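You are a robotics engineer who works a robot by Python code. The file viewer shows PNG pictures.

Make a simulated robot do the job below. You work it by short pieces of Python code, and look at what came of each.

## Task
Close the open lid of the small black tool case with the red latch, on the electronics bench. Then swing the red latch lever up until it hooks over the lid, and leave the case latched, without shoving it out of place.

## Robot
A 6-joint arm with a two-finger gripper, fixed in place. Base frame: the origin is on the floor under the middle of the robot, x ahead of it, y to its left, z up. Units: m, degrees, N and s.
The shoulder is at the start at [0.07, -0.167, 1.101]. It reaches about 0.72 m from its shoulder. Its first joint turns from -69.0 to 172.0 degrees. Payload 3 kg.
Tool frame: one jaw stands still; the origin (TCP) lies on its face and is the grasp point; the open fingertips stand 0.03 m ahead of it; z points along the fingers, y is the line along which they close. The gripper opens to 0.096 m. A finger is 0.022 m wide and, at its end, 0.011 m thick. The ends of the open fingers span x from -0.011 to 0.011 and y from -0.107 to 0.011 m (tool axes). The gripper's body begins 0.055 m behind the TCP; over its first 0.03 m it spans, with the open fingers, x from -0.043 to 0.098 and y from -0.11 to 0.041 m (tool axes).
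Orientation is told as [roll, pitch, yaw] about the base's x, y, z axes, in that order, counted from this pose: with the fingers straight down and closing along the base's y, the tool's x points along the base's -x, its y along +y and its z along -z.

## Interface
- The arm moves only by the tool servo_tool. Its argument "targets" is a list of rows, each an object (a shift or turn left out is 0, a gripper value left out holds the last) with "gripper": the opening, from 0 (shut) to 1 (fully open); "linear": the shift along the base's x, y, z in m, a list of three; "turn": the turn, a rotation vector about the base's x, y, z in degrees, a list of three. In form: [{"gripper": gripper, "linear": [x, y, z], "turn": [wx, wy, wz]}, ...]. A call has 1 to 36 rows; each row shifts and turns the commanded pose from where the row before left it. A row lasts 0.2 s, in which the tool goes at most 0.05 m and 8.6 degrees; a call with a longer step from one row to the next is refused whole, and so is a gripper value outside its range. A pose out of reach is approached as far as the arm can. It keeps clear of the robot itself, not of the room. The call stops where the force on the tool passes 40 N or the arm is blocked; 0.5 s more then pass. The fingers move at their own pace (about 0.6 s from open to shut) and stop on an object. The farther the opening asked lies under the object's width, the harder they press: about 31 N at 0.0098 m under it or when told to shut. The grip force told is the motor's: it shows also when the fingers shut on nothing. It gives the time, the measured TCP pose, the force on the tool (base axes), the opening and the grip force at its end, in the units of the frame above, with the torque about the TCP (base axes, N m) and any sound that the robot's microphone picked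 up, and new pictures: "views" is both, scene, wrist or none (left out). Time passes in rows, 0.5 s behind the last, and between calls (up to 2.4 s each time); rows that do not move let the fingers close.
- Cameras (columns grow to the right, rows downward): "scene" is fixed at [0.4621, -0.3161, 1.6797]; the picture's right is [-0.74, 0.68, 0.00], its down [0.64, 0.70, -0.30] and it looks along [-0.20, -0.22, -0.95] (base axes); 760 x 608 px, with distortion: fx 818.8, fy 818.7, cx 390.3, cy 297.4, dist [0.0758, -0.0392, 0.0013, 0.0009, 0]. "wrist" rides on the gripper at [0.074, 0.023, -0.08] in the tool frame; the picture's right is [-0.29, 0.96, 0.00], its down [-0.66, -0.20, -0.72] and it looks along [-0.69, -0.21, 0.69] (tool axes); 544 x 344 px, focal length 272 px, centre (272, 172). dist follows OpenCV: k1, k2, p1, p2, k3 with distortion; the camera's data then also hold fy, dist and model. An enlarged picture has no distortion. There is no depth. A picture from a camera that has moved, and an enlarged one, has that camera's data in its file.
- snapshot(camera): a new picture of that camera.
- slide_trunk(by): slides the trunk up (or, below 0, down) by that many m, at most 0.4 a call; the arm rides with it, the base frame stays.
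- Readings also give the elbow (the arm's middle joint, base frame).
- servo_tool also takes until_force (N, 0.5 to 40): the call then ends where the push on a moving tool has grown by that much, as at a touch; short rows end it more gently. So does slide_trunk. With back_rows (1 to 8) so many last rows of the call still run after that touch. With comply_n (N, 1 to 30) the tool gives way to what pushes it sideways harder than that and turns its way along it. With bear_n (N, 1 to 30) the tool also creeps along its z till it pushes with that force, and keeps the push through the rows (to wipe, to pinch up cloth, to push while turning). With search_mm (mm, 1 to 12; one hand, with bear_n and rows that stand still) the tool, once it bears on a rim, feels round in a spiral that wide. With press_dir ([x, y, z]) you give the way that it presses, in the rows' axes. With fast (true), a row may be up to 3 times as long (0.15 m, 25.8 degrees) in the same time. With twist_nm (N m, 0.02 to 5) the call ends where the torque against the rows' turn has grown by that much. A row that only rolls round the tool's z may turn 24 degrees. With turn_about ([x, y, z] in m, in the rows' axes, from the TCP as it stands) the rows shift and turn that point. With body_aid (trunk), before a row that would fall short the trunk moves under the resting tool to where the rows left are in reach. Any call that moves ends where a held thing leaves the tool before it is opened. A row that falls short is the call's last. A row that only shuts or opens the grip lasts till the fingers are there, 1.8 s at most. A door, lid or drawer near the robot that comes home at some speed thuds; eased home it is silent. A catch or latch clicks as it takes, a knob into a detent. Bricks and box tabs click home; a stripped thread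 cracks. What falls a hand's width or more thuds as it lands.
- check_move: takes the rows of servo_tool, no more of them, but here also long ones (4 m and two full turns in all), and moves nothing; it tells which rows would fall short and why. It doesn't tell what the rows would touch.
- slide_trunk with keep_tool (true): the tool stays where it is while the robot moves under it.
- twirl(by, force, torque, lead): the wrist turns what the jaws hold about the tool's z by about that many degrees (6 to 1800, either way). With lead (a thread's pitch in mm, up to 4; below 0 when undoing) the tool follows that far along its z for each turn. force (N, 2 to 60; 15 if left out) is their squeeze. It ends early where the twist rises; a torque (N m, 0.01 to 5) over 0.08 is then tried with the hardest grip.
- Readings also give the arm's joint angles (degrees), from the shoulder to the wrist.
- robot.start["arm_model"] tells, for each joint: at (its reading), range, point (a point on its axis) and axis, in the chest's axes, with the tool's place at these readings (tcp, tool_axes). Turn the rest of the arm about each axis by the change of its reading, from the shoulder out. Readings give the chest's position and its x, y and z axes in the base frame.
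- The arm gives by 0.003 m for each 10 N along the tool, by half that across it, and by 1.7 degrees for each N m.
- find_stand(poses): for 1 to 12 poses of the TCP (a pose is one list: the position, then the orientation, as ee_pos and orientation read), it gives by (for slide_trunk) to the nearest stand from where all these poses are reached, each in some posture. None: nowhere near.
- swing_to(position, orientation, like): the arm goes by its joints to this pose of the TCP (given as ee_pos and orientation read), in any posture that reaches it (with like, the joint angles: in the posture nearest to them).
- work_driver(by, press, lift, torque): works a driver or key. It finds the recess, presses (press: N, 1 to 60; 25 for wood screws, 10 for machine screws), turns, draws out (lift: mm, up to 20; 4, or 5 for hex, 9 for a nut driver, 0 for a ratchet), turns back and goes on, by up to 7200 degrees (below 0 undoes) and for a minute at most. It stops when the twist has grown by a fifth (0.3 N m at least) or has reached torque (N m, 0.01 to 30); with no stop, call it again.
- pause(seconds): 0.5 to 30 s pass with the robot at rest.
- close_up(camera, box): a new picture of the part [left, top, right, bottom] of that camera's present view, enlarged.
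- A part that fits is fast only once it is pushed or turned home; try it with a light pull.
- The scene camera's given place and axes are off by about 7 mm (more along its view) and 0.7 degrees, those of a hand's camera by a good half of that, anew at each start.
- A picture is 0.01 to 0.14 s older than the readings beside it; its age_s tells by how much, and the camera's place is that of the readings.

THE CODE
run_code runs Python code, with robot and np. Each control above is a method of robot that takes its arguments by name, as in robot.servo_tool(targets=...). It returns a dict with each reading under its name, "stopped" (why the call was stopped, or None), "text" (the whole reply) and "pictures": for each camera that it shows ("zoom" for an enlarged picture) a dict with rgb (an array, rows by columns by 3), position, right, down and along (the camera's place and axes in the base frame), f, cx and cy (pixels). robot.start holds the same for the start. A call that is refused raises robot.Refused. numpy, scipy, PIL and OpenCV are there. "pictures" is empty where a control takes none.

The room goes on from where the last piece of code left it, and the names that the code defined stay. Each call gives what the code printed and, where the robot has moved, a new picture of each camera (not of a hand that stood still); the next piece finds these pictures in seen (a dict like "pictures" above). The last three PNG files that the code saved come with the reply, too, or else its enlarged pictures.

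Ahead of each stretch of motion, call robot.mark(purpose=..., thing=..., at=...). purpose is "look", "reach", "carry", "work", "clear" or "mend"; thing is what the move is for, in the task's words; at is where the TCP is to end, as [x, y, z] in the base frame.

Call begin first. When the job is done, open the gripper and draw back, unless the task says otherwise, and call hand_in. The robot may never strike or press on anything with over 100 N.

Request:
begin()

```text
The code runs in /workdir/runs/start0.
time_s: 0.0
ee_pos: [0.1684, -0.2377, 1.1474]
orientation: [0.1, -0.1, 0.0]
force: [0.6, -0.2, -0.8]
wrist_torque: [0.0, -0.07, -0.03]
finger_gap: 0.0962
grasp_force: 0.1
joint angles: [45.7, 122.0, 0.0, 124.2, -39.9, 112.6, -148.9]
elbow: [-0.0098, -0.3877, 1.2185]
trunk travel left (down, up): [-0.679, 0.261]
chest position: [-0.001, -0.0035, 1.1013]
chest axes: [[1.0, 0.0, 0.0006], [0.0, 1.0, 0.0023], [-0.0006, -0.0023, 1.0]]
at 0 s; pictures: scene, wrist
```

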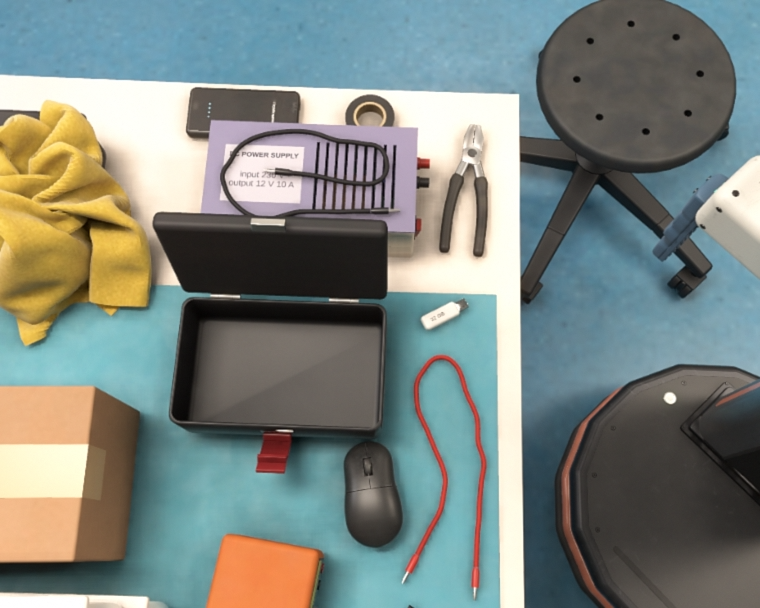

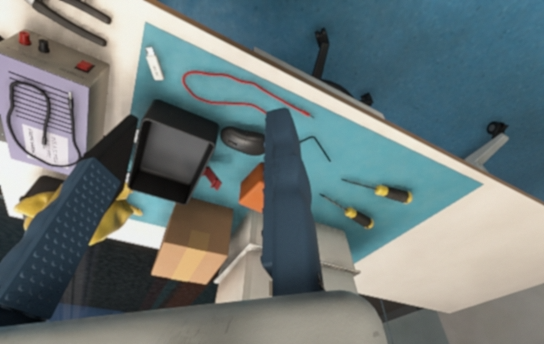

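```python
import json
s=robot.start
for k,v in s.items():
    if k not in('pictures','text'): print(k,v)
for c,p in s['pictures'].items():
    print(c,{k:v for k,v in p.items() if k!='rgb'})
from PIL import Image
z1=robot.close_up(camera='scene',box=[130,190,430,490])
Image.fromarray(z1['pictures']['zoom']['rgb']).save('z1.png')
z2=robot.close_up(camera='scene',box=[220,390,330,490])
Image.fromarray(z2['pictures']['zoom']['rgb']).save('z2.png')
z3=robot.close_up(camera='wrist',box=[70,80,270,220])
Image.fromarray(z3['pictures']['zoom']['rgb']).save('z3.png')
for z in(z1,z2,z3): print({k:v for k,v in z['pictures']['zoom'].items() if k!='rgb'}, z['pictures']['zoom']['rgb'].shape)
```

```text
stopped None
time_s 0.0
ee_pos [0.1684, -0.2377, 1.1474]
orientation [0.1, -0.1, 0.0]
force [0.6, -0.2, -0.8]
wrist_torque [0.0, -0.07, -0.03]
finger_gap 0.0962
grasp_force 0.1
joint angles [45.7, 122.0, 0.0, 124.2, -39.9, 112.6, -148.9]
elbow [-0.0098, -0.3877, 1.2185]
trunk travel left (down, up) [-0.679, 0.261]
chest position [-0.001, -0.0035, 1.1013]
chest axes [[1.0, 0.0, 0.0006], [0.0, 1.0, 0.0023], [-0.0006, -0.0023, 1.0]]
arm_model {'at': [45.71, 122.04, 0.0, 124.23, -39.93, 112.58, -148.94], 'range': [[-66.0, 170.0], [-23.0, 147.0], [0.0, 0.0], [2.0, 144.0], [-164.0, 164.0], [-115.0, 115.0], [-172.0, 172.0]], 'point': [[0.0706, -0.1001, 0.0002], [0.0706, -0.1644, 0.0003], [0.0407, -0.2311, 0.0297], [-0.0097, -0.3867, 0.1178], [0.0586, -0.366, 0.1694], [0.1699, -0.2323, 0.2371], [0.1699, -0.2325, 0.1821]], 'axis': [[0.0, -1.0, 0.0023], [-0.6987, -0.0016, -0.7154], [0.0, 0.0, 0.0], [-0.6064, 0.5318, 0.5911], [0.7912, 0.4777, 0.3819], [-0.5159, 0.8567, -0.0028], [-0.0005, -0.0036, -1.0]], 'slides': [False, False, False, False, False, False, False], 'tcp': [0.1698, -0.233, 0.0471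], 'tool_axes': [[-1.0, 0.0, 0.0005], [0.0, 1.0, -0.0036], [-0.0005, -0.0036, -1.0]]}
scene {'position': array([ 0.4621, -0.3161,  1.6797]), 'right': array([-0.7377,  0.6752,  0.    ]), 'down': array([ 0.6436,  0.7032, -0.3023]), 'along': array([-0.2041, -0.223 , -0.9532]), 'f': 818.8, 'cx': 390.3, 'cy': 297.4, 'fy': 818.7, 'dist': array([ 0.0758, -0.0392,  0.0013,  0.0009,  0.    ]), 'model': 'radial', 'age_s': 0.019}
wrist {'position': array([ 0.0939, -0.2159,  1.2291]), 'right': array([2.931e-01, 9.560e-01, 5.000e-04]), 'down': array([ 0.6607, -0.203 ,  0.7227]), 'along': array([ 0.691 , -0.2116, -0.6912]), 'f': 272.2, 'cx': 272.0, 'cy': 172.0, 'age_s': 0.031}
{'position': array([ 0.4621, -0.3161,  1.6797]), 'right': array([-0.7377,  0.6752,  0.    ]), 'down': array([ 0.6436,  0.7032, -0.3023]), 'along': array([-0.2041, -0.223 , -0.9532]), 'f': 1661.9, 'cx': 602.1, 'cy': 217.8, 'age_s': 0.019} (607, 760, 3)
{'position': array([ 0.4621, -0.3161,  1.6797]), 'right': array([-0.7377,  0.6752,  0.    ]), 'down': array([ 0.6436,  0.7032, -0.3023]), 'along': array([-0.2041, -0.223 , -0.9532]), 'f': 4996.5, 'cx': 1080.7, 'cy': -562.5, 'age_s': 0.019} (607, 760, 3)
{'position': array([ 0.0939, -0.2159,  1.2291]), 'right': array([2.931e-01, 9.560e-01, 5.000e-04]), 'down': array([ 0.6607, -0.203 ,  0.7227]), 'along': array([ 0.691 , -0.2116, -0.6912]), 'f': 668.9, 'cx': 522.6, 'cy': 226.1, 'age_s': 0.031} (344, 544, 3)
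at 0 s; pictures: z1.png, z2.png, z3.png
```

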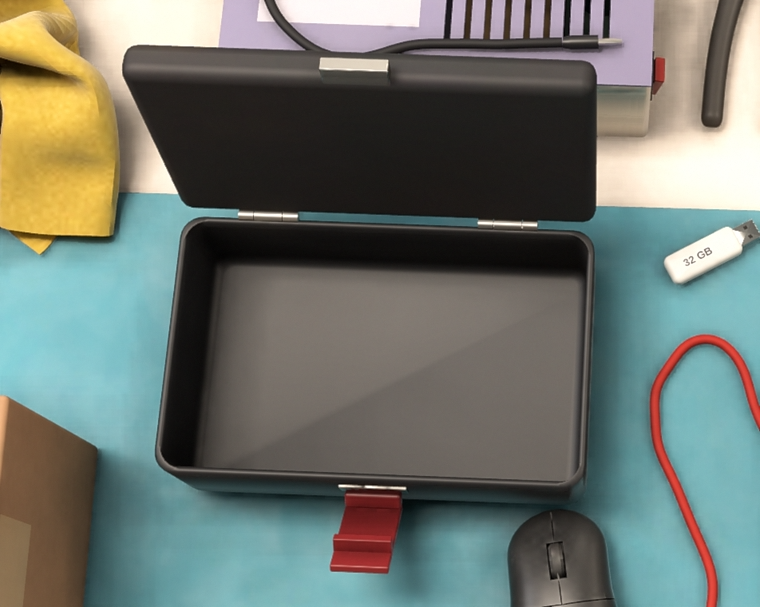

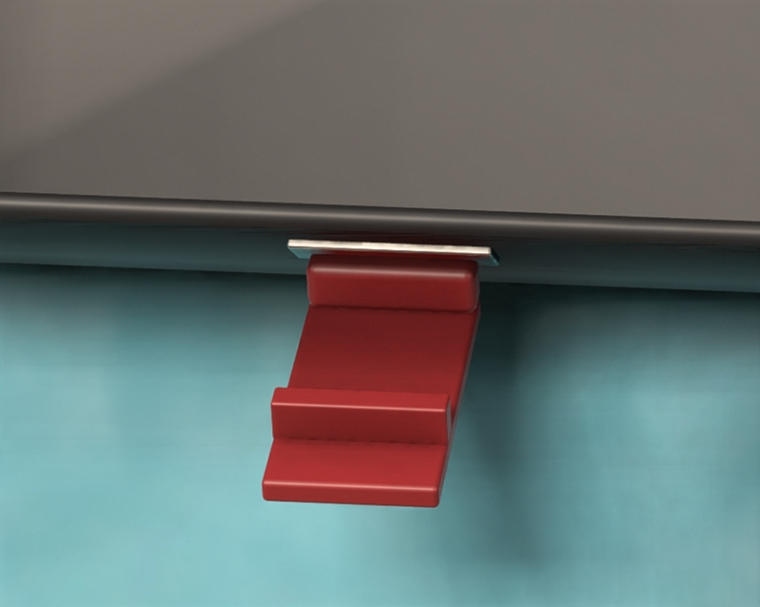

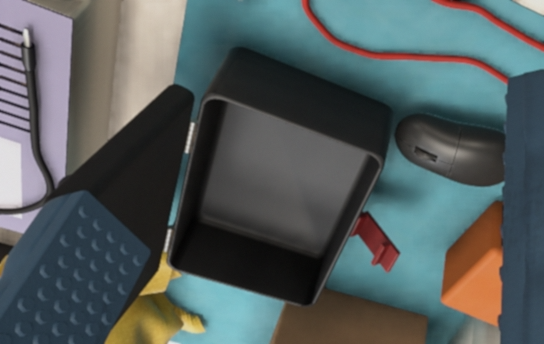

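```python
import cv2
def ray(p,u,v):
    if 'dist' in p and p.get('dist') is not None:
        K=np.array([[p['f'],0,p['cx']],[0,p.get('fy',p['f']),p['cy']],[0,0,1]])
        x,y=cv2.undistortPoints(np.array([[[u,v]]],float),K,np.array(p['dist'])).ravel()
    else:
        x=(u-p['cx'])/p['f'];y=(v-p['cy'])/p['f']
    d=np.array(p['along'])+x*np.array(p['right'])+y*np.array(p['down'])
    return np.array(p['position']),d/np.linalg.norm(d)
def tri(*rs):
    A=np.zeros((3,3));b=np.zeros(3)
    for o,d in rs:
        M=np.eye(3)-np.outer(d,d);A+=M;b+=M@o
    X=np.linalg.solve(A,b)
    return X,[round(float(np.linalg.norm(np.cross(X-o,d))),4) for o,d in rs]
def onz(p,u,v,z):
    o,d=ray(p,u,v);return o+d*(z-o[2])/d[2]
def proj(p,X):
    X=np.array(X,float)-np.array(p['position'])
    c=np.array([X@p['right'],X@p['down'],X@p['along']])
    if 'dist' in p:
        K=np.array([[p['f'],0,p['cx']],[0,p.get('fy',p['f']),p['cy']],[0,0,1]])
        return cv2.projectPoints(c.reshape(1,1,3),np.zeros(3),np.zeros(3),K,np.array(p['dist']))[0].ravel()
    return np.array([p['cx']+p['f']*c[0]/c[2],p['cy']+p['f']*c[1]/c[2]])
def save(p,name,sc=1):
    im=Image.fromarray(p['rgb'])
    if sc!=1: im=im.resize((int(im.width*sc),int(im.height*sc)),Image.LANCZOS)
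    im.save(name)
Z1=z1['pictures']['zoom'];Z2=z2['pictures']['zoom'];Z3=z3['pictures']['zoom']
S0=s['pictures']['scene'];W0=s['pictures']['wrist']
Z4=robot.close_up(camera='wrist',box=[170,145,260,202])['pictures']['zoom']
Z5=robot.close_up(camera='wrist',box=[130,30,330,156])['pictures']['zoom']
save(Z3,'z3.png',2);save(Z4,'z4.png',2);save(Z5,'z5.png',2)
```

```text
at 0 s; pictures: z3.png, z4.png, z5.png
```

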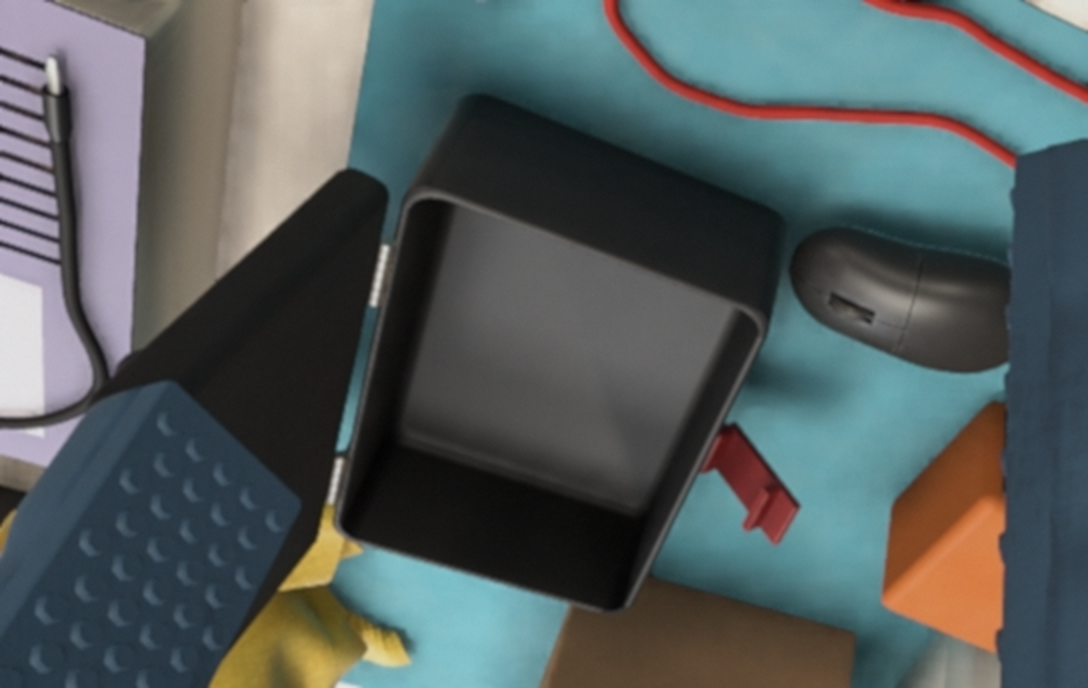

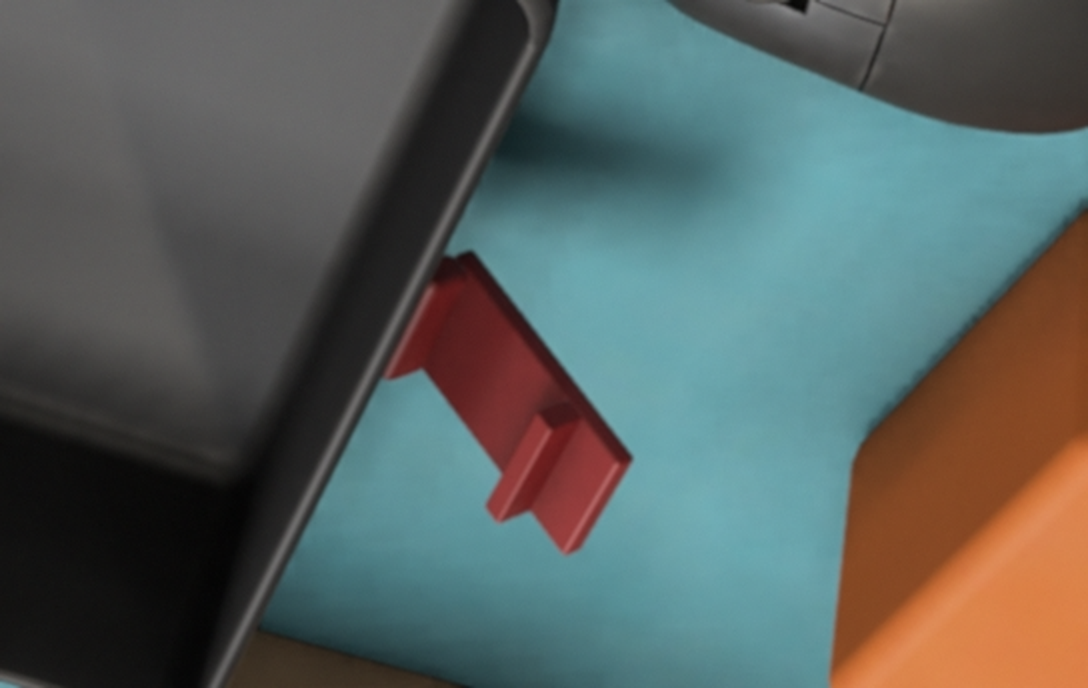

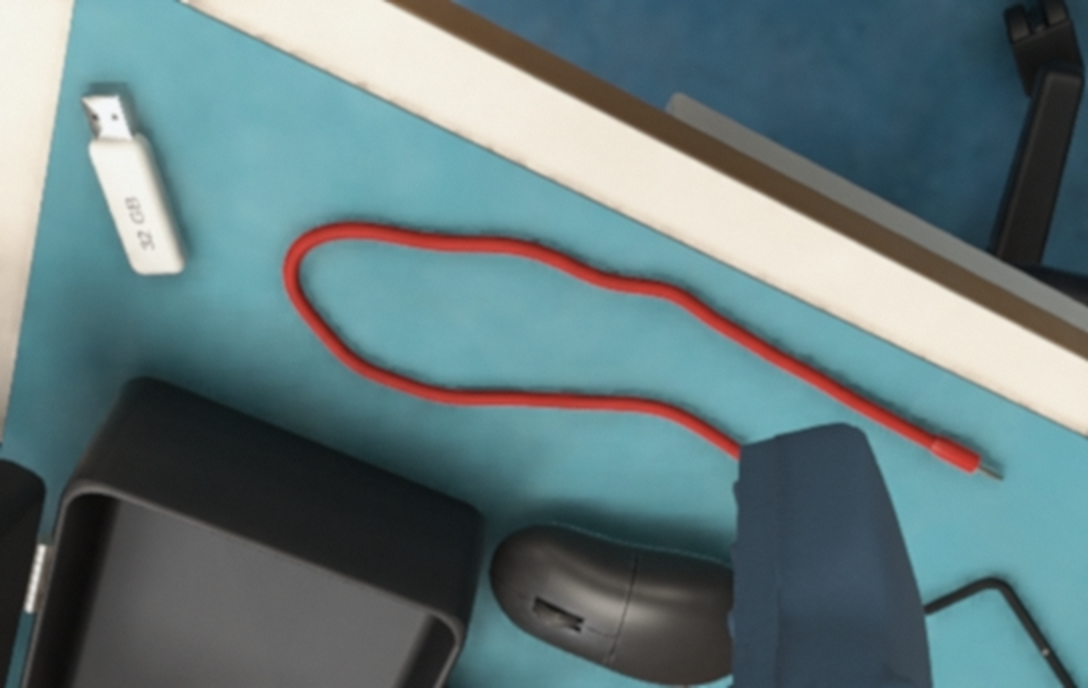

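```python
np.set_printoptions(precision=4,suppress=True)
pairs={
'mat corner':((S0,496.5,294.5),(W0,145,22)),
'cable tip':((S0,475,598),(Z5,1002/2,477/2)),
'usb text':((Z1,697,256),(Z5,140/2,224/2)),
'hingeR outer':((Z1,537,225),(Z3,385/2,246/2)),
'hingeR inner':((Z1,478,223.5),(Z3,375/2,305/2)),
'hingeL inner':((Z1,298,216.5),(Z3,340/2,458/2)),
'hingeL outer':((Z1,238,214.5),(Z3,333/2,503/2)),
'rim back R':((Z1,588,237),(Z3,412/2,195/2)),
'rim front R':((Z1,580,482),(Z3,762/2,315/2)),
'rim front L':((Z1,162,467),(Z3,622/2,608/2)),
'rim back L':((Z1,187,223),(Z3,340/2,533/2)),
'latch tip R':((Z2,438,490),(Z4,628/2,460/2)),
'latch tip L':((Z2,264,484),(Z4,567/2,552/2)),
'hook top R':((Z2,447,410),(Z4,553/2,428/2)),
'hook top L':((Z2,274,403),(Z4,498/2,520/2)),
'hook base L':((Z2,273,438),(Z4,530/2,510/2)),
'hook base R':((Z2,446,445),(Z4,580/2,418/2)),
'lever root L':((Z2,309,306),(Z4,423/2,367/2)),
'lever root R':((Z2,476,311),(Z4,468/2,275/2)),
'wheel':((Z1,557,560),(Z3,851/2,307/2)),
'psu plug tip':((Z1,621,42),(Z3,52/2,58/2)),
'psu corner':((Z1,651,86),(Z3,146/2,37/2)),
}
P={}
for k,(a,b) in pairs.items():
    X,e=tri(ray(*a),ray(*b));P[k]=X;print(k,X,e)
```

```text
mat corner [ 0.1738 -0.4475  0.7685] [0.001, 0.001]
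cable tip [ 0.4231 -0.229   0.7733] [0.0008, 0.0008]
usb text [ 0.2448 -0.4738  0.7761] [0.0009, 0.0009]
hingeR outer [ 0.3102 -0.5332  0.8385] [0.0, 0.0]
hingeR inner [ 0.3328 -0.5549  0.8383] [0.0002, 0.0002]
hingeL inner [ 0.4005 -0.6229  0.8379] [0.0002, 0.0002]
hingeL outer [ 0.4236 -0.6448  0.8382] [0.0002, 0.0002]
rim back R [ 0.2944 -0.5104  0.8377] [0.0002, 0.0002]
rim front R [ 0.3841 -0.4183  0.8337] [0.0007, 0.0007]
rim front L [ 0.5366 -0.5682  0.8311] [0.0002, 0.0002]
rim back L [ 0.4465 -0.6615  0.8328] [0.0003, 0.0003]
latch tip R [ 0.4841 -0.4491  0.8401] [0.0006, 0.0006]
latch tip L [ 0.5044 -0.4699  0.8402] [0.0001, 0.0001]
hook top R [ 0.4744 -0.4588  0.8382] [0.0001, 0.0001]
hook top L [ 0.4948 -0.4794  0.8379] [0.0001, 0.0001]
hook base L [ 0.4989 -0.4759  0.833 ] [0.0, 0.0]
hook base R [ 0.4782 -0.4557  0.8333] [0.0003, 0.0003]
lever root L [ 0.481  -0.4936  0.8079] [0.0002, 0.0002]
lever root R [ 0.4601 -0.4734  0.8092] [0.0, 0.0]
wheel [ 0.4173 -0.4     0.7975] [0.0, 0.0]
psu plug tip [ 0.2101 -0.5763  0.8512] [0.0004, 0.0004]
psu corner [ 0.2143 -0.5477  0.846 ] [0.0009, 0.0009]
at 0 s; pictures: none, as the robot has not moved
```

```python
H=(P['hingeR outer']+P['hingeR inner']+P['hingeL inner']+P['hingeL outer'])/4
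a=P['hingeL outer']-P['hingeR outer'];a[2]=0;a/=np.linalg.norm(a)
up=np.array([0,0,1.]);n=np.cross(up,a)
C=np.stack([a,n,up],1)
toC=lambda X:(np.array(X)-H)@C
toB=lambda c:H+C@np.array(c,float)
print(H,a,n,np.degrees(np.arctan2(n[1],n[0])))
for k,X in P.items(): print(k,toC(X))
print('cam',toC(S0['position']),'tcp',toC(s['ee_pos']),'shoulder',toC([0.07,-0.167,1.101]))
def ona(p,u,v,av):
    o,d=ray(p,u,v);oc=toC(o);dc=d@C
    return oc+dc*(av-oc[0])/dc[0]
for av in (0.108,0.11,0.112):
    print(av,'lid top L',ona(Z1,123,68,av),'lid low L',ona(Z1,180,195,av),'rimL',ona(Z1,156,455,av))
Z6=robot.close_up(camera='scene',box=[140,195,300,323])['pictures']['zoom']
Z7=robot.close_up(camera='scene',box=[290,195,450,323])['pictures']['zoom']
Z8=robot.close_up(camera='wrist',box=[60,100,180,176])['pictures']['zoom']
def saveg(p,name,sc=1,g=0.5):
    im=Image.fromarray((255*(p['rgb']/255.)**g).astype('uint8'))
    if sc!=1: im=im.resize((int(im.width*sc),int(im.height*sc)),Image.LANCZOS)
    im.save(name)
saveg(Z6,'z6.png');saveg(Z7,'z7.png');saveg(Z8,'z8.png',2)
```

```text
[ 0.3668 -0.589   0.8382] [ 0.7126 -0.7015  0.    ] [ 0.7015  0.7126 -0.    ] 45.44944055154943
mat corner [-0.2368 -0.0345 -0.0697]
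cable tip [-0.2124  0.296  -0.0649]
usb text [-0.1677 -0.0035 -0.0622]
hingeR outer [-0.0794  0.      0.0003]
hingeR inner [-0.0481  0.0005  0.0001]
hingeL inner [ 0.0478 -0.0005 -0.0003]
hingeL outer [ 0.0797  0.     -0.    ]
rim back R [-0.1067  0.0052 -0.0005]
rim front R [-0.1074  0.1337 -0.0046]
rim front L [ 0.1064  0.134  -0.0072]
rim back L [ 0.1077  0.0042 -0.0055]
latch tip R [-0.0145  0.182   0.0019]
latch tip L [0.0145 0.1814 0.002 ]
hook top R [-0.0146  0.1682 -0.    ]
hook top L [ 0.0144  0.1679 -0.0003]
hook base L [ 0.0148  0.1732 -0.0052]
hook base R [-0.0141  0.1731 -0.0049]
lever root L [ 0.0146  0.1481 -0.0303]
lever root R [-0.0145  0.1478 -0.029 ]
wheel [-0.0965  0.1701 -0.0407]
psu plug tip [-0.1205 -0.1009  0.013 ]
psu corner [-0.1375 -0.0776  0.0077]
cam [-0.1235  0.2613  0.8415] tcp [-0.3878  0.1112  0.3092] shoulder [-0.5075  0.0925  0.2628]
0.108 lid top L [ 0.108  -0.0278  0.1323] lid low L [ 0.108  -0.0056  0.0135] rimL [0.108  0.1294 0.0007]
0.11 lid top L [ 0.11   -0.0303  0.1262] lid low L [ 0.11   -0.0079  0.0063] rimL [ 0.11    0.1282 -0.0065]
0.112 lid top L [ 0.112  -0.0328  0.1201] lid low L [ 0.112  -0.0102 -0.0008] rimL [ 0.112   0.1271 -0.0138]
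at 0 s; pictures: z6.png, z7.png, z8.png
```

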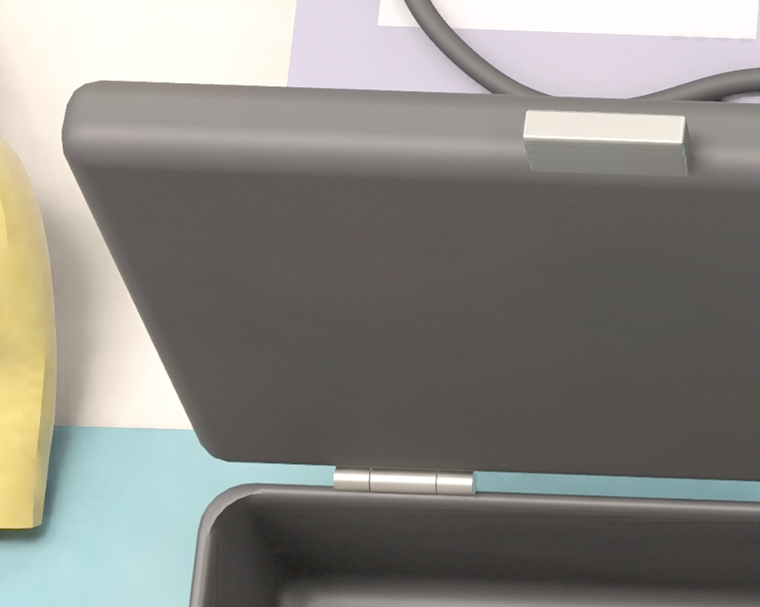

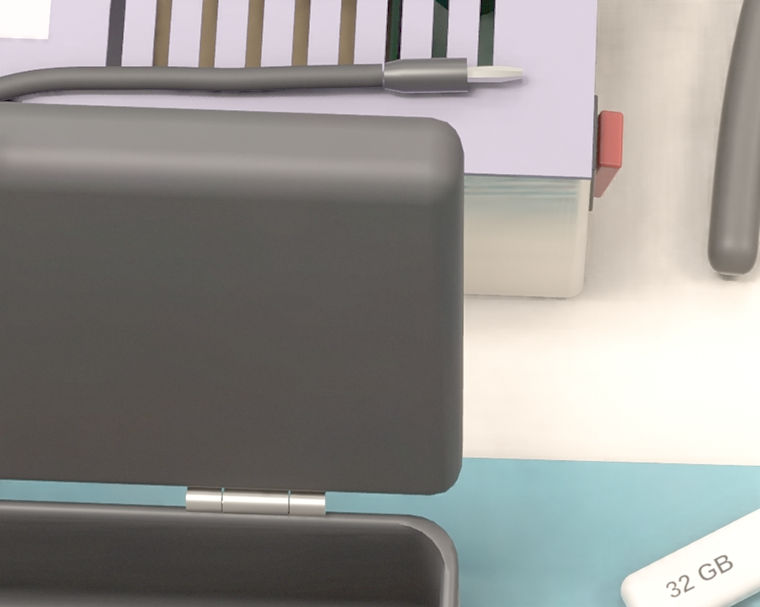

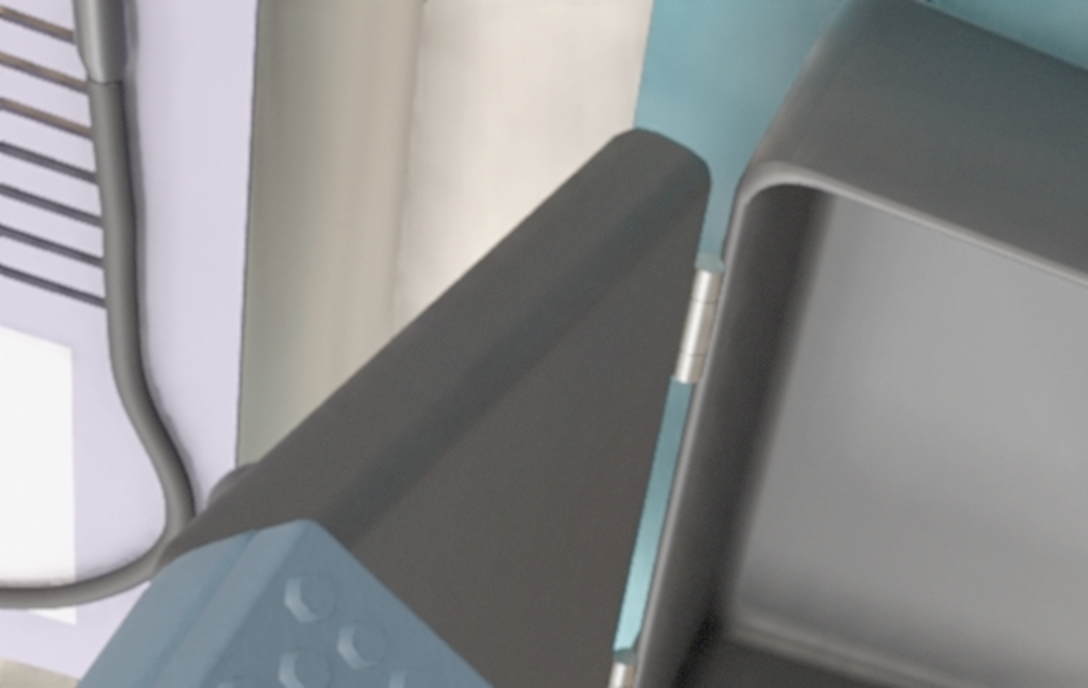

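```python
for nm,uv in {'lid back low':(620,135),'lid back hi':(160,560),'lid front low':(708,175),'lid front mid':(350,540)}.items():
    print(nm,ona(Z8,uv[0]/2,uv[1]/2,-0.107))
for nm,uv in {'back':(95,82),'mid':(62,140),'front':(72,168)}.items():
    print(nm,ona(Z6,*uv,0.1085))
# keeper symmetric about a=0
def sym(p,uvL,uvR):
    o,d1=ray(p,*uvL);_,d2=ray(p,*uvR);oc=toC(o);d1=d1@C;d2=d2@C
    d1/=-d1[2];d2/=-d2[2]
    t=-2*oc[0]/(d1[0]+d2[0])
    return oc+t*d1,oc+t*d2
print('keeper top back',sym(Z6,(526,111),(685,116)))
print('keeper top front',sym(Z6,(524,139),(685,144)))
print('keeper low',sym(Z6,(531,171),(687,176)))
print('plate top',sym(Z2,(289,243),(491,251)))
print('knuckle top',sym(Z2,(308,266),(477,271)))
print('lever root',sym(Z2,(309,306),(476,311)))
print('hook top back',sym(Z2,(274,388),(448,394)))
print('tip',sym(Z2,(264,484),(438,490)))
print('tip low',sym(Z2,(264,500),(438,506)))
for nm,uv in {'root bottom':(472,251),'root top':(455,258),'tip bottom':(634,458),'hooktop1':(541,412),'hooktop2':(553,428),'hookbase1':(566,401)}.items():
    print(nm,ona(Z4,uv[0]/2,uv[1]/2,-0.0145))
# lid top edge at radius
for z in (0.120,0.125,0.13,0.135):
    print(z,toC(onz(Z6,300,89,H[2]+z)),toC(onz(Z6,300,160,H[2]+z)))
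print('rim front', toC(onz(Z2,380,205,H[2]-0.001)),toC(onz(Z2,380,228,H[2]-0.003)))
print('case bottom front', toC(onz(Z2,100,268,0.772)))
print('orange',tri(ray(S0,324,551),ray(Z3,886/2,600/2)), tri(ray(S0,225,535),ray(Z3,886/2,600/2)))
X,e=tri(ray(S0,225,535),ray(Z3,886/2,600/2));print(toC(X))
X,e=tri(ray(S0,94,387),ray(W0,151,274));print('box top',toC(X),e)
X,e=tri(ray(S0,73,562),ray(W0,206,285));print('box top',toC(X),e)
print('box bottom',toC(onz(S0,140,411,0.77)),toC(onz(S0,126,558,0.77)))
for uv in [(368,441),(345,480),(402,510),(378,547)]: print('mouse',toC(onz(S0,*uv,0.785)))
```

```text
lid back low [-0.107  -0.0183  0.0015]
lid back hi [-0.107  -0.0403  0.1262]
lid front low [-0.107  -0.002   0.0036]
lid front mid [-0.107  -0.0201  0.1122]
back [ 0.1085 -0.0462  0.1161]
mid [ 0.1085 -0.027   0.1317]
front [ 0.1085 -0.0244  0.1233]
keeper top back (array([ 0.0155, -0.032 ,  0.1424]), array([-0.0155, -0.0321,  0.1424]))
keeper top front (array([ 0.0157, -0.0268,  0.1408]), array([-0.0157, -0.0269,  0.1408]))
keeper low (array([ 0.0153, -0.0234,  0.1326]), array([-0.0153, -0.0235,  0.1326]))
plate top (array([ 0.0174,  0.1385, -0.0206]), array([-0.0174,  0.1386, -0.0206]))
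knuckle top (array([ 0.0146,  0.1416, -0.0256]), array([-0.0146,  0.1414, -0.0256]))
lever root (array([ 0.0145,  0.148 , -0.0294]), array([-0.0145,  0.1478, -0.0294]))
hook top back (array([0.0145, 0.1656, 0.    ]), array([-0.0145,  0.1655,  0.    ]))
tip (array([0.0144, 0.1816, 0.0028]), array([-0.0144,  0.1815,  0.0028]))
tip low (array([0.0144, 0.1841, 0.0013]), array([-0.0144,  0.184 ,  0.0013]))
root bottom [-0.0145  0.1476 -0.0351]
root top [-0.0145  0.1449 -0.0321]
tip bottom [-0.0145  0.1837  0.0007]
hooktop1 [-0.0145  0.1657 -0.0029]
hooktop2 [-0.0145  0.1683 -0.0002]
hookbase1 [-0.0145  0.1697 -0.0072]
0.12 [ 0.0658 -0.0445  0.12  ] [ 0.0642 -0.0292  0.12  ]
0.125 [ 0.0645 -0.0424  0.125 ] [ 0.0629 -0.0271  0.125 ]
0.13 [ 0.0632 -0.0403  0.13  ] [ 0.0616 -0.0251  0.13  ]
0.135 [ 0.0619 -0.0381  0.135 ] [ 0.0603 -0.0231  0.135 ]
rim front [-0.0006  0.1343 -0.001 ] [-0.0006  0.1379 -0.003 ]
case bottom front [ 0.0587  0.1377 -0.0662]
orange (array([ 0.4926, -0.3818,  0.9016]), [0.022, 0.022]) (array([ 0.5671, -0.4425,  0.8321]), [0.0008, 0.0008])
[ 0.0401  0.2449 -0.0061]
box top [0.1335 0.1193 0.1567] [0.0128, 0.0128]
box top [0.1326 0.2469 0.1574] [0.0249, 0.0249]
box bottom [ 0.1595  0.115  -0.0682] [ 0.153   0.2686 -0.0682]
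mouse [-0.0949  0.1417 -0.0532]
mouse [-0.0723  0.1836 -0.0532]
mouse [-0.134   0.2121 -0.0532]
mouse [-0.1102  0.2499 -0.0532]
at 0 s; pictures: none, as the robot has not moved
```

```python
from scipy.spatial.transform import Rotation as Rot
from PIL import ImageDraw
R0=np.diag([-1.,1,-1])
def Rof(o): return Rot.from_euler('xyz',o,degrees=True).as_matrix()@R0
def oof(R): return Rot.from_matrix(R@R0.T).as_euler('xyz',degrees=True)
Rs=Rof(s['orientation']);ps=np.array(s['ee_pos'])
print('cam in tool',(W0['position']-ps)@Rs, W0['right']@Rs,W0['down']@Rs,W0['along']@Rs)
ZA=robot.close_up(camera='wrist',box=[200,90,390,210])['pictures']['zoom']
ZB=robot.close_up(camera='wrist',box=[0,130,190,250])['pictures']['zoom']
def overlay(p,pts,name,sc=2,g=0.6):
    im=Image.fromarray((255*(p['rgb']/255.)**g).astype('uint8'));im=im.resize((im.width*sc,im.height*sc),Image.LANCZOS)
    d=ImageDraw.Draw(im)
    for X in pts:
        u,v=proj(p,X)*sc;d.ellipse([u-3,v-3,u+3,v+3],outline=(255,255,0))
    im.save(name)
pts=[ps+Rs@np.array([x,y,z]) for x in(-.011,.011) for y,z in((0,.03),(.011,.03),(-.096,.03),(-.107,.03),(0,0),(-.096,0))]
overlay(ZA,pts,'a.png');overlay(ZB,pts,'b.png')
ZC=robot.close_up(camera='scene',box=[630,160,760,290])['pictures']['zoom'];overlay(ZC,pts,'c.png',1)
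def Rtool(tilt,lean):
    # case-frame: y=+n, z down; tilt about hinge (closing sense), lean: fingers point toward +a
    Rb=np.stack([[-1,0,0],[0,1,0],[0,0,-1]],1).astype(float)
    Rl=Rot.from_rotvec([0,-np.radians(lean),0]).as_matrix()
    Rt=Rot.from_rotvec([-np.radians(tilt),0,0]).as_matrix()
    return C@Rt@Rl@Rb
print(C.T@Rtool(45,20))
for lean in (0,10,15,20,25):
  for tilt,c in ((0,(0,-0.01,0.15)),(20,(0,0.11,0.11)),(35,(0,0.156,0.02)),(45,(0,0.16,0.016)),(20,(0,0.21,0.015)),(35,(0,0.215,0.015))):
    R=Rtool(tilt,lean);p=toB(c)
    r=robot.check_move(targets=[{'linear':list(p-ps),'turn':list(Rot.from_matrix(R@Rs.T).as_rotvec(degrees=True))}])
    print(lean,tilt,c,r['text'][:300].replace('\n',' | '))
```

```text
hort: row 1 (row 1: joint 5 at its end (1 is at the shoulder); short by 0.424 m and 44.0 degrees; another posture of the arm reaches the last pose; with body_aid the robot looks for a place from which the rows are in reach)
0 20 (0, 0.11, 0.11) would fall short: row 1 (row 1: joint 5 at its end (1 is at the shoulder); short by 0.4 m and 44.0 degrees; another posture of the arm reaches the last pose; with body_aid the robot looks for a place from which the rows are in reach)
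0 35 (0, 0.156, 0.02) would fall short: row 1 (row 1: joint 1, 2 at its end (1 is at the shoulder); short by 0.051 m and 6.0 degrees; no clear posture reaches the last pose from here; it does with the tool turned by [1.0, -14.0, 6.0] degrees about the base axes; with body_aid the robot looks for a place from which the ro
0 45 (0, 0.16, 0.016) would fall short: row 1 (row 1: joint 2 at its end (1 is at the shoulder); short by 0.098 m and 12.0 degrees; no clear posture reaches the last pose from here; it does with the tool turned by [5.0, -26.0, 15.0] degrees about the base axes; with body_aid the robot looks for a place from which the row
0 20 (0, 0.21, 0.015) would fall short: row 1 (row 1: joint 1, 2 at its end (1 is at the shoulder); short by 0.05 m and 5.0 degrees; no clear posture reaches the last pose from here; it does with the tool turned by [1.0, -15.0, 4.0] degrees about the base axes; with body_aid the robot looks for a place from which the row
0 35 (0, 0.215, 0.015) would fall short: row 1 (row 1: joint 2 at its end (1 is at the shoulder); short by 0.13 m and 15.0 degrees; no clear posture reaches the last pose from here; it does with the tool turned by [3.0, -27.0, 12.0] degrees about the base axes; with body_aid the robot looks for a place from which the rows
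10 0 (0, -0.01, 0.15) would fall short: row 1 (row 1: joint 5 at its end (1 is at the shoulder); short by 0.424 m and 45.0 degrees; another posture of the arm reaches the last pose; with body_aid the robot looks for a place from which the rows are in reach)
10 20 (0, 0.11, 0.11) would fall short: row 1 (row 1: joint 5 at its end (1 is at the shoulder); short by 0.4 m and 44.0 degrees; another posture of the arm reaches the last pose; with body_aid the robot looks for a place from which the rows are in reach)
10 35 (0, 0.156, 0.02) would fall short: row 1 (row 1: joint 1, 2 at its end (1 is at the shoulder); short by 0.031 m and 4.0 degrees; another posture of the arm reaches the last pose; with body_aid the robot looks for a place from which the rows are in reach)
10 45 (0, 0.16, 0.016) would fall short: row 1 (row 1: joint 2 at its end (1 is at the shoulder); short by 0.093 m and 12.0 degrees; another posture of the arm reaches the last pose; with body_aid the robot looks for a place from which the rows are in reach)
10 20 (0, 0.21, 0.015) would fall short: row 1 (row 1: joint 2 at its end (1 is at the shoulder); short by 0.034 m and 3.0 degrees; another posture of the arm reaches the last pose; with body_aid the robot looks for a place from which the rows are in reach)
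10 35 (0, 0.215, 0.015) would fall short: row 1 (row 1: joint 2 at its end (1 is at the shoulder); short by 0.124 m and 14.0 degrees; the last pose is in reach with the trunk moved by -0.05 m; with body_aid the robot looks for a place from which the rows are in reach)
15 0 (0, -0.01, 0.15) would fall short: row 1 (row 1: joint 5 at its end (1 is at the shoulder); short by 0.423 m and 46.0 degrees; another posture of the arm reaches the last pose; with body_aid the robot looks for a place from which the rows are in reach)
15 20 (0, 0.11, 0.11) would fall short: row 1 (row 1: joint 5 at its end (1 is at the shoulder); short by 0.4 m and 44.0 degrees; another posture of the arm reaches the last pose; with body_aid the robot looks for a place from which the rows are in reach)
15 35 (0, 0.156, 0.02) would fall short: row 1 (row 1: joint 1, 2 at its end (1 is at the shoulder); short by 0.026 m and 3.0 degrees; another posture of the arm reaches the last pose; with body_aid the robot looks for a place from which the rows are in reach)
15 45 (0, 0.16, 0.016) would fall short: row 1 (row 1: joint 2 at its end (1 is at the shoulder); short by 0.09 m and 11.0 degrees; another posture of the arm reaches the last pose; with body_aid the robot looks for a place from which the rows are in reach)
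15 20 (0, 0.21, 0.015) would fall short: row 1 (row 1: joint 2 at its end (1 is at the shoulder); short by 0.029 m and 3.0 degrees; another posture of the arm reaches the last pose; with body_aid the robot looks for a place from which the rows are in reach)
15 35 (0, 0.215, 0.015) would fall short: row 1 (row 1: joint 2 at its end (1 is at the shoulder); short by 0.124 m and 14.0 degrees; another posture of the arm reaches the last pose; with body_aid the robot looks for a place from which the rows are in reach)
20 0 (0, -0.01, 0.15) would fall short: row 1 (row 1: joint 5 at its end (1 is at the shoulder); short by 0.423 m and 47.0 degrees; the last pose is in reach with the trunk moved by -0.05 m; with body_aid the robot looks for a place from which the rows are in reach)
20 20 (0, 0.11, 0.11) would fall short: row 1 (row 1: joint 5 at its end (1 is at the shoulder); short by 0.4 m and 45.0 degrees; another posture of the arm reaches the last pose; with body_aid the robot looks for a place from which the rows are in reach)
20 35 (0, 0.156, 0.02) would fall short: row 1 (row 1: joint 2 at its end (1 is at the shoulder); short by 0.025 m and 3.0 degrees; another posture of the arm reaches the last pose; with body_aid the robot looks for a place from which the rows are in reach)
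20 45 (0, 0.16, 0.016) would fall short: row 1 (row 1: joint 2 at its end (1 is at the shoulder); short by 0.086 m and 11.0 degrees; another posture of the arm reaches the last pose; with body_aid the robot looks for a place from which the rows are in reach)
20 20 (0, 0.21, 0.015) would fall short: row 1 (row 1: joint 2 at its end (1 is at the shoulder); short by 0.026 m and 3.0 degrees; another posture of the arm reaches the last pose; with body_aid the robot looks for a place from which the rows are in reach)
20 35 (0, 0.215, 0.015) would fall short: row 1 (row 1: joint 2 at its end (1 is at the shoulder); short by 0.124 m and 14.0 degrees; another posture of the arm reaches the last pose; with body_aid the robot looks for a place from which the rows are in reach)
25 0 (0, -0.01, 0.15) would fall short: row 1 (row 1: joint 5 at its end (1 is at the shoulder); short by 0.423 m and 49.0 degrees; the last pose is in reach with the trunk moved by -0.1 m; with body_aid the robot looks for a place from which the rows are in reach)
25 20 (0, 0.11, 0.11) would fall short: row 1 (row 1: joint 5 at its end (1 is at the shoulder); short by 0.4 m and 46.0 degrees; another posture of the arm reaches the last pose; with body_aid the robot looks for a place from which the rows are in reach)
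25 35 (0, 0.156, 0.02) would fall short: row 1 (row 1: joint 5 at its end (1 is at the shoulder); short by 0.376 m and 43.0 degrees; another posture of the arm reaches the last pose; with body_aid the robot looks for a place from which the rows are in reach)
25 45 (0, 0.16, 0.016) would fall short: row 1 (row 1: joint 2 at its end (1 is at the shoulder); short by 0.086 m and 11.0 degrees; another posture of the arm reaches the last pose; with body_aid the robot looks for a place from which the rows are in reach)
25 20 (0, 0.21, 0.015) would fall short: row 1 (row 1: joint 2 at its end (1 is at the shoulder); short by 0.029 m and 3.0 degrees; another posture of the arm reaches the last pose; with body_aid the robot looks for a place from which the rows are in reach)
25 35 (0, 0.215, 0.015) would fall short: row 1 (row 1: joint 2 at its end (1 is at the shoulder); short by 0.124 m and 14.0 degrees; another posture of the arm reaches the last pose; with body_aid the robot looks for a place from which the rows are in reach)
at 0 s; pictures: scene, wrist, a.png, b.png, c.png
```

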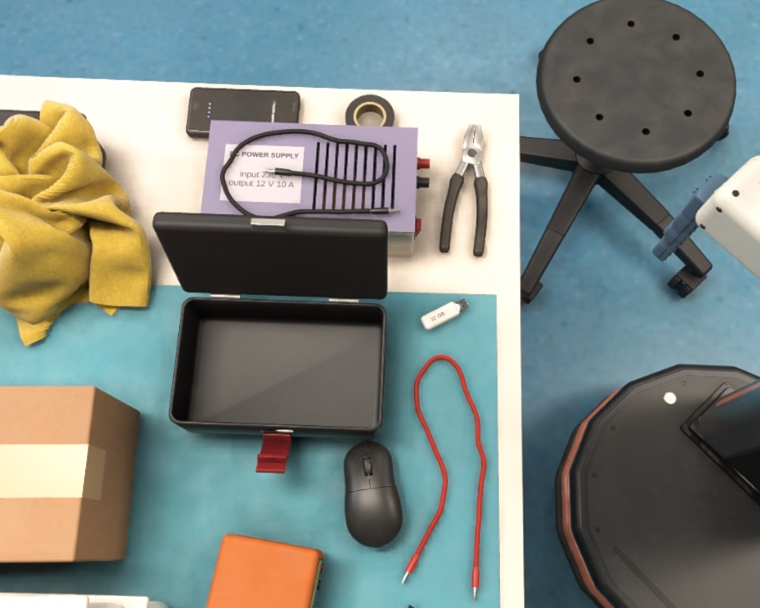

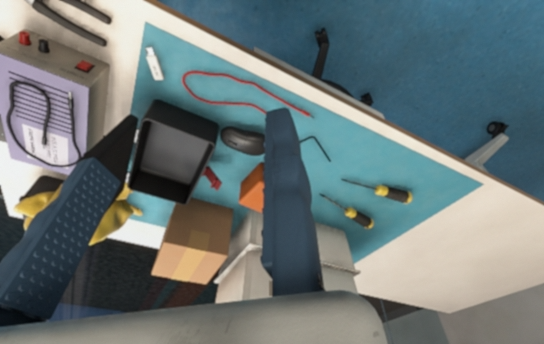

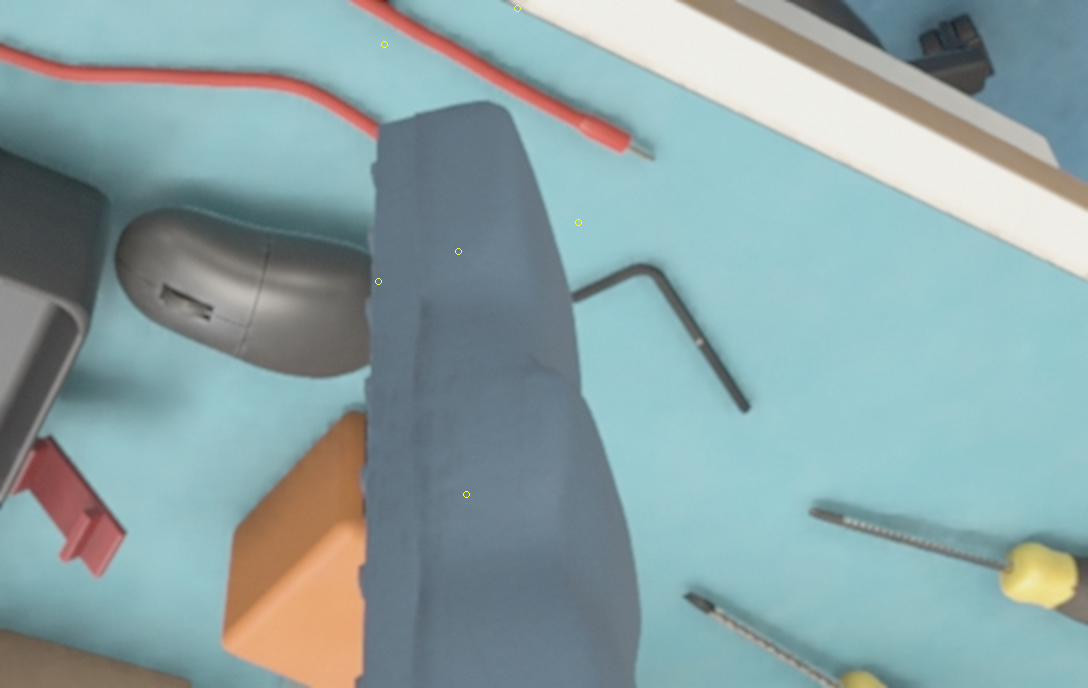

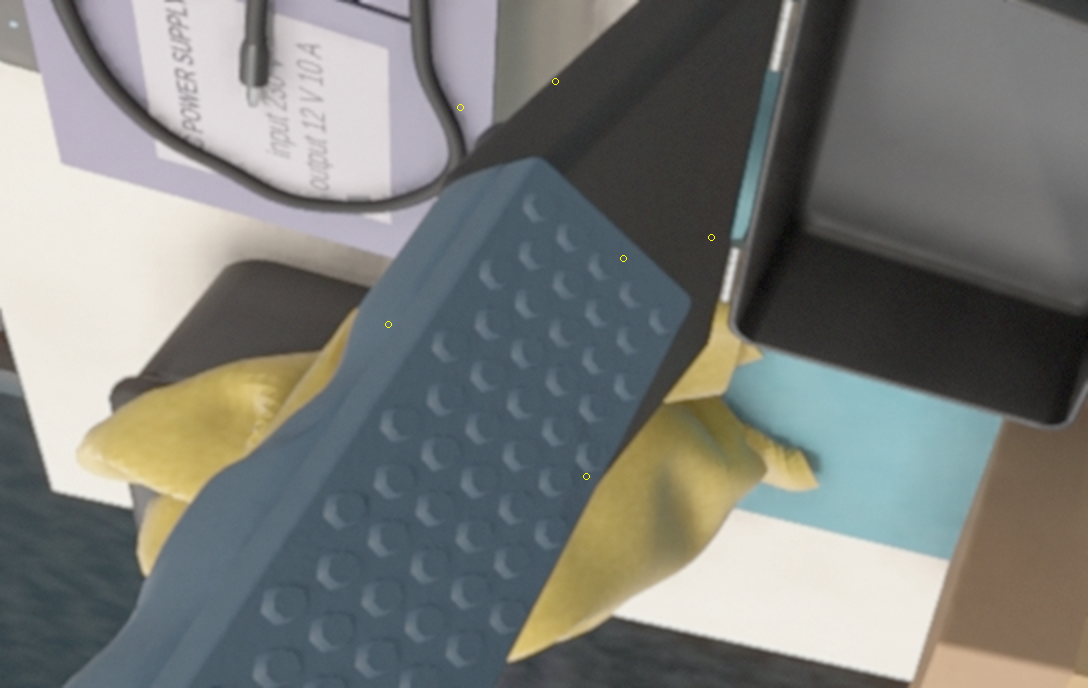

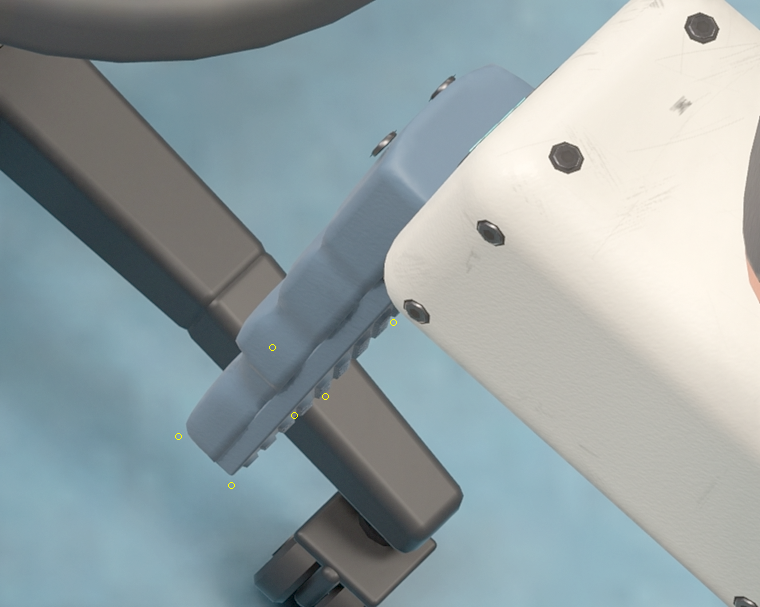

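```python
from scipy.optimize import least_squares
am=s['arm_model'];q0=np.array(am['at']);rng=np.array(am['range']);idx=[0,1,3,4,5,6]
chestP=np.array(s['chest position']);chestR=np.array(s['chest axes']).T
def fk(q,dz=0,full=False):
    R=np.eye(3);t=np.zeros(3);pts=[]
    for i in range(7):
        pt=np.array(am['point'][i]);pts.append(chestP+[0,0,dz]+chestR@(R@pt+t))
        if i==2: continue
        ax=np.array(am['axis'][i]);ax=ax/np.linalg.norm(ax)
        Ri=Rot.from_rotvec(ax*np.radians(q[i]-q0[i])).as_matrix()
        t=t+R@(pt-Ri@pt);R=R@Ri
    p=chestP+[0,0,dz]+chestR@(R@np.array(am['tcp'])+t);Rt=chestR@R@np.array(am['tool_axes']).T
    return (p,Rt,pts) if full else (p,Rt)
print(fk(q0))
def ik(p,R,qi,dz=0,lim=True):
    def f(x):
        q=np.zeros(7);q[idx]=x;pp,RR=fk(q,dz)
        return np.r_[(pp-p)*100,Rot.from_matrix(RR@R.T).as_rotvec()*20]
    lo,hi=rng[idx,0],rng[idx,1]
    r=least_squares(f,np.clip(np.array(qi)[idx],lo+.1,hi-.1),bounds=(lo,hi),max_nfev=40) if lim else least_squares(f,np.array(qi)[idx],max_nfev=40)
    q=np.zeros(7);q[idx]=r.x;return q,np.linalg.norm(r.fun)
rg=np.random.default_rng(0)
def allik(p,R,dz=0,N=12):
    out=[]
    for k in range(N):
        qi=q0 if k==0 else rg.uniform(rng[:,0],rng[:,1])
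        q,e=ik(p,R,qi,dz)
        if e<0.05 and not any(np.abs(q-o).max()<3 for o in out): out.append(q)
    return out
np.set_printoptions(precision=4,suppress=True,linewidth=160)
import time;t0=time.time()
for dz in (0,-0.1):
  for tilt,c in ((0,(0,-0.01,0.15)),(35,(0,0.156,0.02))):
    for q in allik(toB(c),Rtool(tilt,20),dz):
        print(dz,tilt,q.round(0),'elbow',toC(fk(q,dz,True)[2][3]).round(2))
print(time.time()-t0)
print('cam in tool',(W0['position']-ps)@Rs, W0['right']@Rs,W0['down']@Rs,W0['along']@Rs)
```

```text
(array([ 0.1688, -0.2366,  1.148 ]), array([[-1.    ,  0.    ,  0.0001],
       [-0.    ,  1.    , -0.0013],
       [-0.0001, -0.0013, -1.    ]]))
0 35 [ 45.  20.   0.  55. -26. -99.  19.] elbow [-0.31  0.16  0.11]
-0.1 0 [  7. 111.   0.  76.  98. -84.  31.] elbow [-0.32 -0.07  0.26]
-0.1 35 [  55.   21.    0.   59.  -29. -109.    9.] elbow [-0.29  0.17  0.04]
1.3311362266540527
cam in tool [ 0.0744  0.0219 -0.0818] [-0.2931  0.956   0.0017] [-0.662  -0.2017 -0.7219] [-0.6898 -0.2128  0.692 ]
at 0 s; pictures: none, as the robot has not moved
```

```python
AX=[np.array(x)/max(np.linalg.norm(x),1e-9) for x in am['axis']];PT=[np.array(x) for x in am['point']]
def rod(ax,deg):
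    t=np.radians(deg);K=np.array([[0,-ax[2],ax[1]],[ax[2],0,-ax[0]],[-ax[1],ax[0],0]])
    return np.eye(3)+np.sin(t)*K+(1-np.cos(t))*K@K
TA=np.array(am['tool_axes']).T;TC=np.array(am['tcp'])
def fk(q,dz=0,full=False):
    R=np.eye(3);t=np.zeros(3);pts=[];o=chestP+np.array([0,0,dz])
    for i in range(7):
        if full: pts.append(o+chestR@(R@PT[i]+t))
        if i==2: continue
        Ri=rod(AX[i],q[i]-q0[i]);t=t+R@(PT[i]-Ri@PT[i]);R=R@Ri
    p=o+chestR@(R@TC+t);Rt=chestR@R@TA
    return (p,Rt,pts) if full else (p,Rt)
def fkJ(q,dz=0):
    R=np.eye(3);t=np.zeros(3);o=chestP+np.array([0,0,dz]);A=[];Q=[]
    for i in idx:
        A.append(chestR@R@AX[i]);Q.append(o+chestR@(R@PT[i]+t))
        Ri=rod(AX[i],q[i]-q0[i]);t=t+R@(PT[i]-Ri@PT[i]);R=R@Ri
    p=o+chestR@(R@TC+t);Rt=chestR@R@TA;A=np.array(A);Q=np.array(Q)
    return p,Rt,np.vstack([np.cross(A,p-Q).T,0.2*A.T])
def ikn(p,R,qi,dz=0,it=40):
    q=np.array(qi,float)
    for k in range(it):
        pp,RR,J=fkJ(q,dz)
        e=np.r_[p-pp,0.2*cv2.Rodrigues(R@RR.T)[0].ravel()]
        if np.linalg.norm(e)<1e-4: break
        d=np.linalg.solve(J.T@J+1e-5*np.eye(6),J.T@e);d=np.degrees(d);m=np.abs(d).max()
        if m>25:d*=25/m
        q[idx]+=d
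    return q,np.linalg.norm(e)
wrap=lambda q:(q+180)%360-180
def marg(q): return np.minimum(q-rng[:,0],rng[:,1]-q)[idx].min()
def allik(p,R,dz=0,N=30):
    out=[]
    for k in range(N):
        q,e=ikn(p,R,q0 if k==0 else rg.uniform(rng[:,0],rng[:,1]),dz);q=wrap(q)
        if e<1e-3:
            q2=q.copy();q2[4]+=180;q2[5]*=-1;q2[6]+=180;q2=wrap(ikn(p,R,q2,dz)[0])
            for x in(q,q2):
                if x[3]>0 and x[5]>0 and -40<x[1]<170 and not any(np.abs(x-o).max()<3 for o in out): out.append(x)
    return sorted(out,key=lambda q:-q[1])
for dz in (0.2,0.1,0,-0.1,-0.2,-0.3):
  for tilt,c in ((0,(0,-0.01,0.15)),(35,(0,0.156,0.02))):
    for q in allik(toB(c),Rtool(tilt,20),dz):
        print(dz,tilt,q.round(0),'m',round(marg(q)),'elbow',toC(fk(q,dz,True)[2][3]).round(2))
```

```text
0.2 0 [ -55.  102.    0.   56.  -46.   33. -179.] m -7 elbow [-0.28 -0.05  0.47]
0.2 0 [  -3.   74.    0.   52. -103.   58. -171.] m 1 elbow [-0.31 -0.07  0.39]
0.1 35 [ -93.  152.    0.   31.  -47.   55. -142.] m -27 elbow [-0.26  0.16  0.32]
0.1 35 [  42.   30.    0.   47.  163.   87. -162.] m 1 elbow [-0.29  0.12  0.21]
0 35 [ -70.  149.    0.   49.  -58.   60. -140.] m -4 elbow [-0.25  0.15  0.31]
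0 35 [  43.   35.    0.   65.  165.  105. -171.] m -1 elbow [-0.28  0.1   0.13]
-0.1 0 [  -2.  112.    0.   47.  -73.   83. -176.] m -4 elbow [-0.31 -0.06  0.26]
-0.1 0 [  70.   72.    0.   54. -150.  114.  174.] m -2 elbow [-0.27 -0.03  0.16]
-0.1 35 [ -54.  148.    0.   54.  -62.   69. -146.] m -1 elbow [-0.27  0.13  0.27]
-0.1 35 [ 53.  37.   0.  71. 161. 117. 179.] m -7 elbow [-0.26  0.11  0.06]
-0.2 0 [-27. 128.   0.  12. -46.  97. 167.] m 5 elbow [-0.29  0.01  0.19]
-0.2 0 [115.  55.   0.  34. 161. 117. 157.] m -2 elbow [-0.27  0.03  0.15]
-0.2 35 [ -44.  149.    0.   48.  -61.   80. -156.] m -2 elbow [-0.29  0.12  0.21]
-0.2 35 [ 69.  34.   0.  68. 149. 123. 166.] m -8 elbow [-0.25  0.14  0.01]
-0.3 35 [ -45.  153.    0.   27.  -58.   93. -173.] m -6 elbow [-0.29  0.14  0.11]
-0.3 35 [ 91.  28.   0.  53. 134. 121. 157.] m -6 elbow [-0.26  0.16 -0.01]
at 0 s; pictures: none, as the robot has not moved
```

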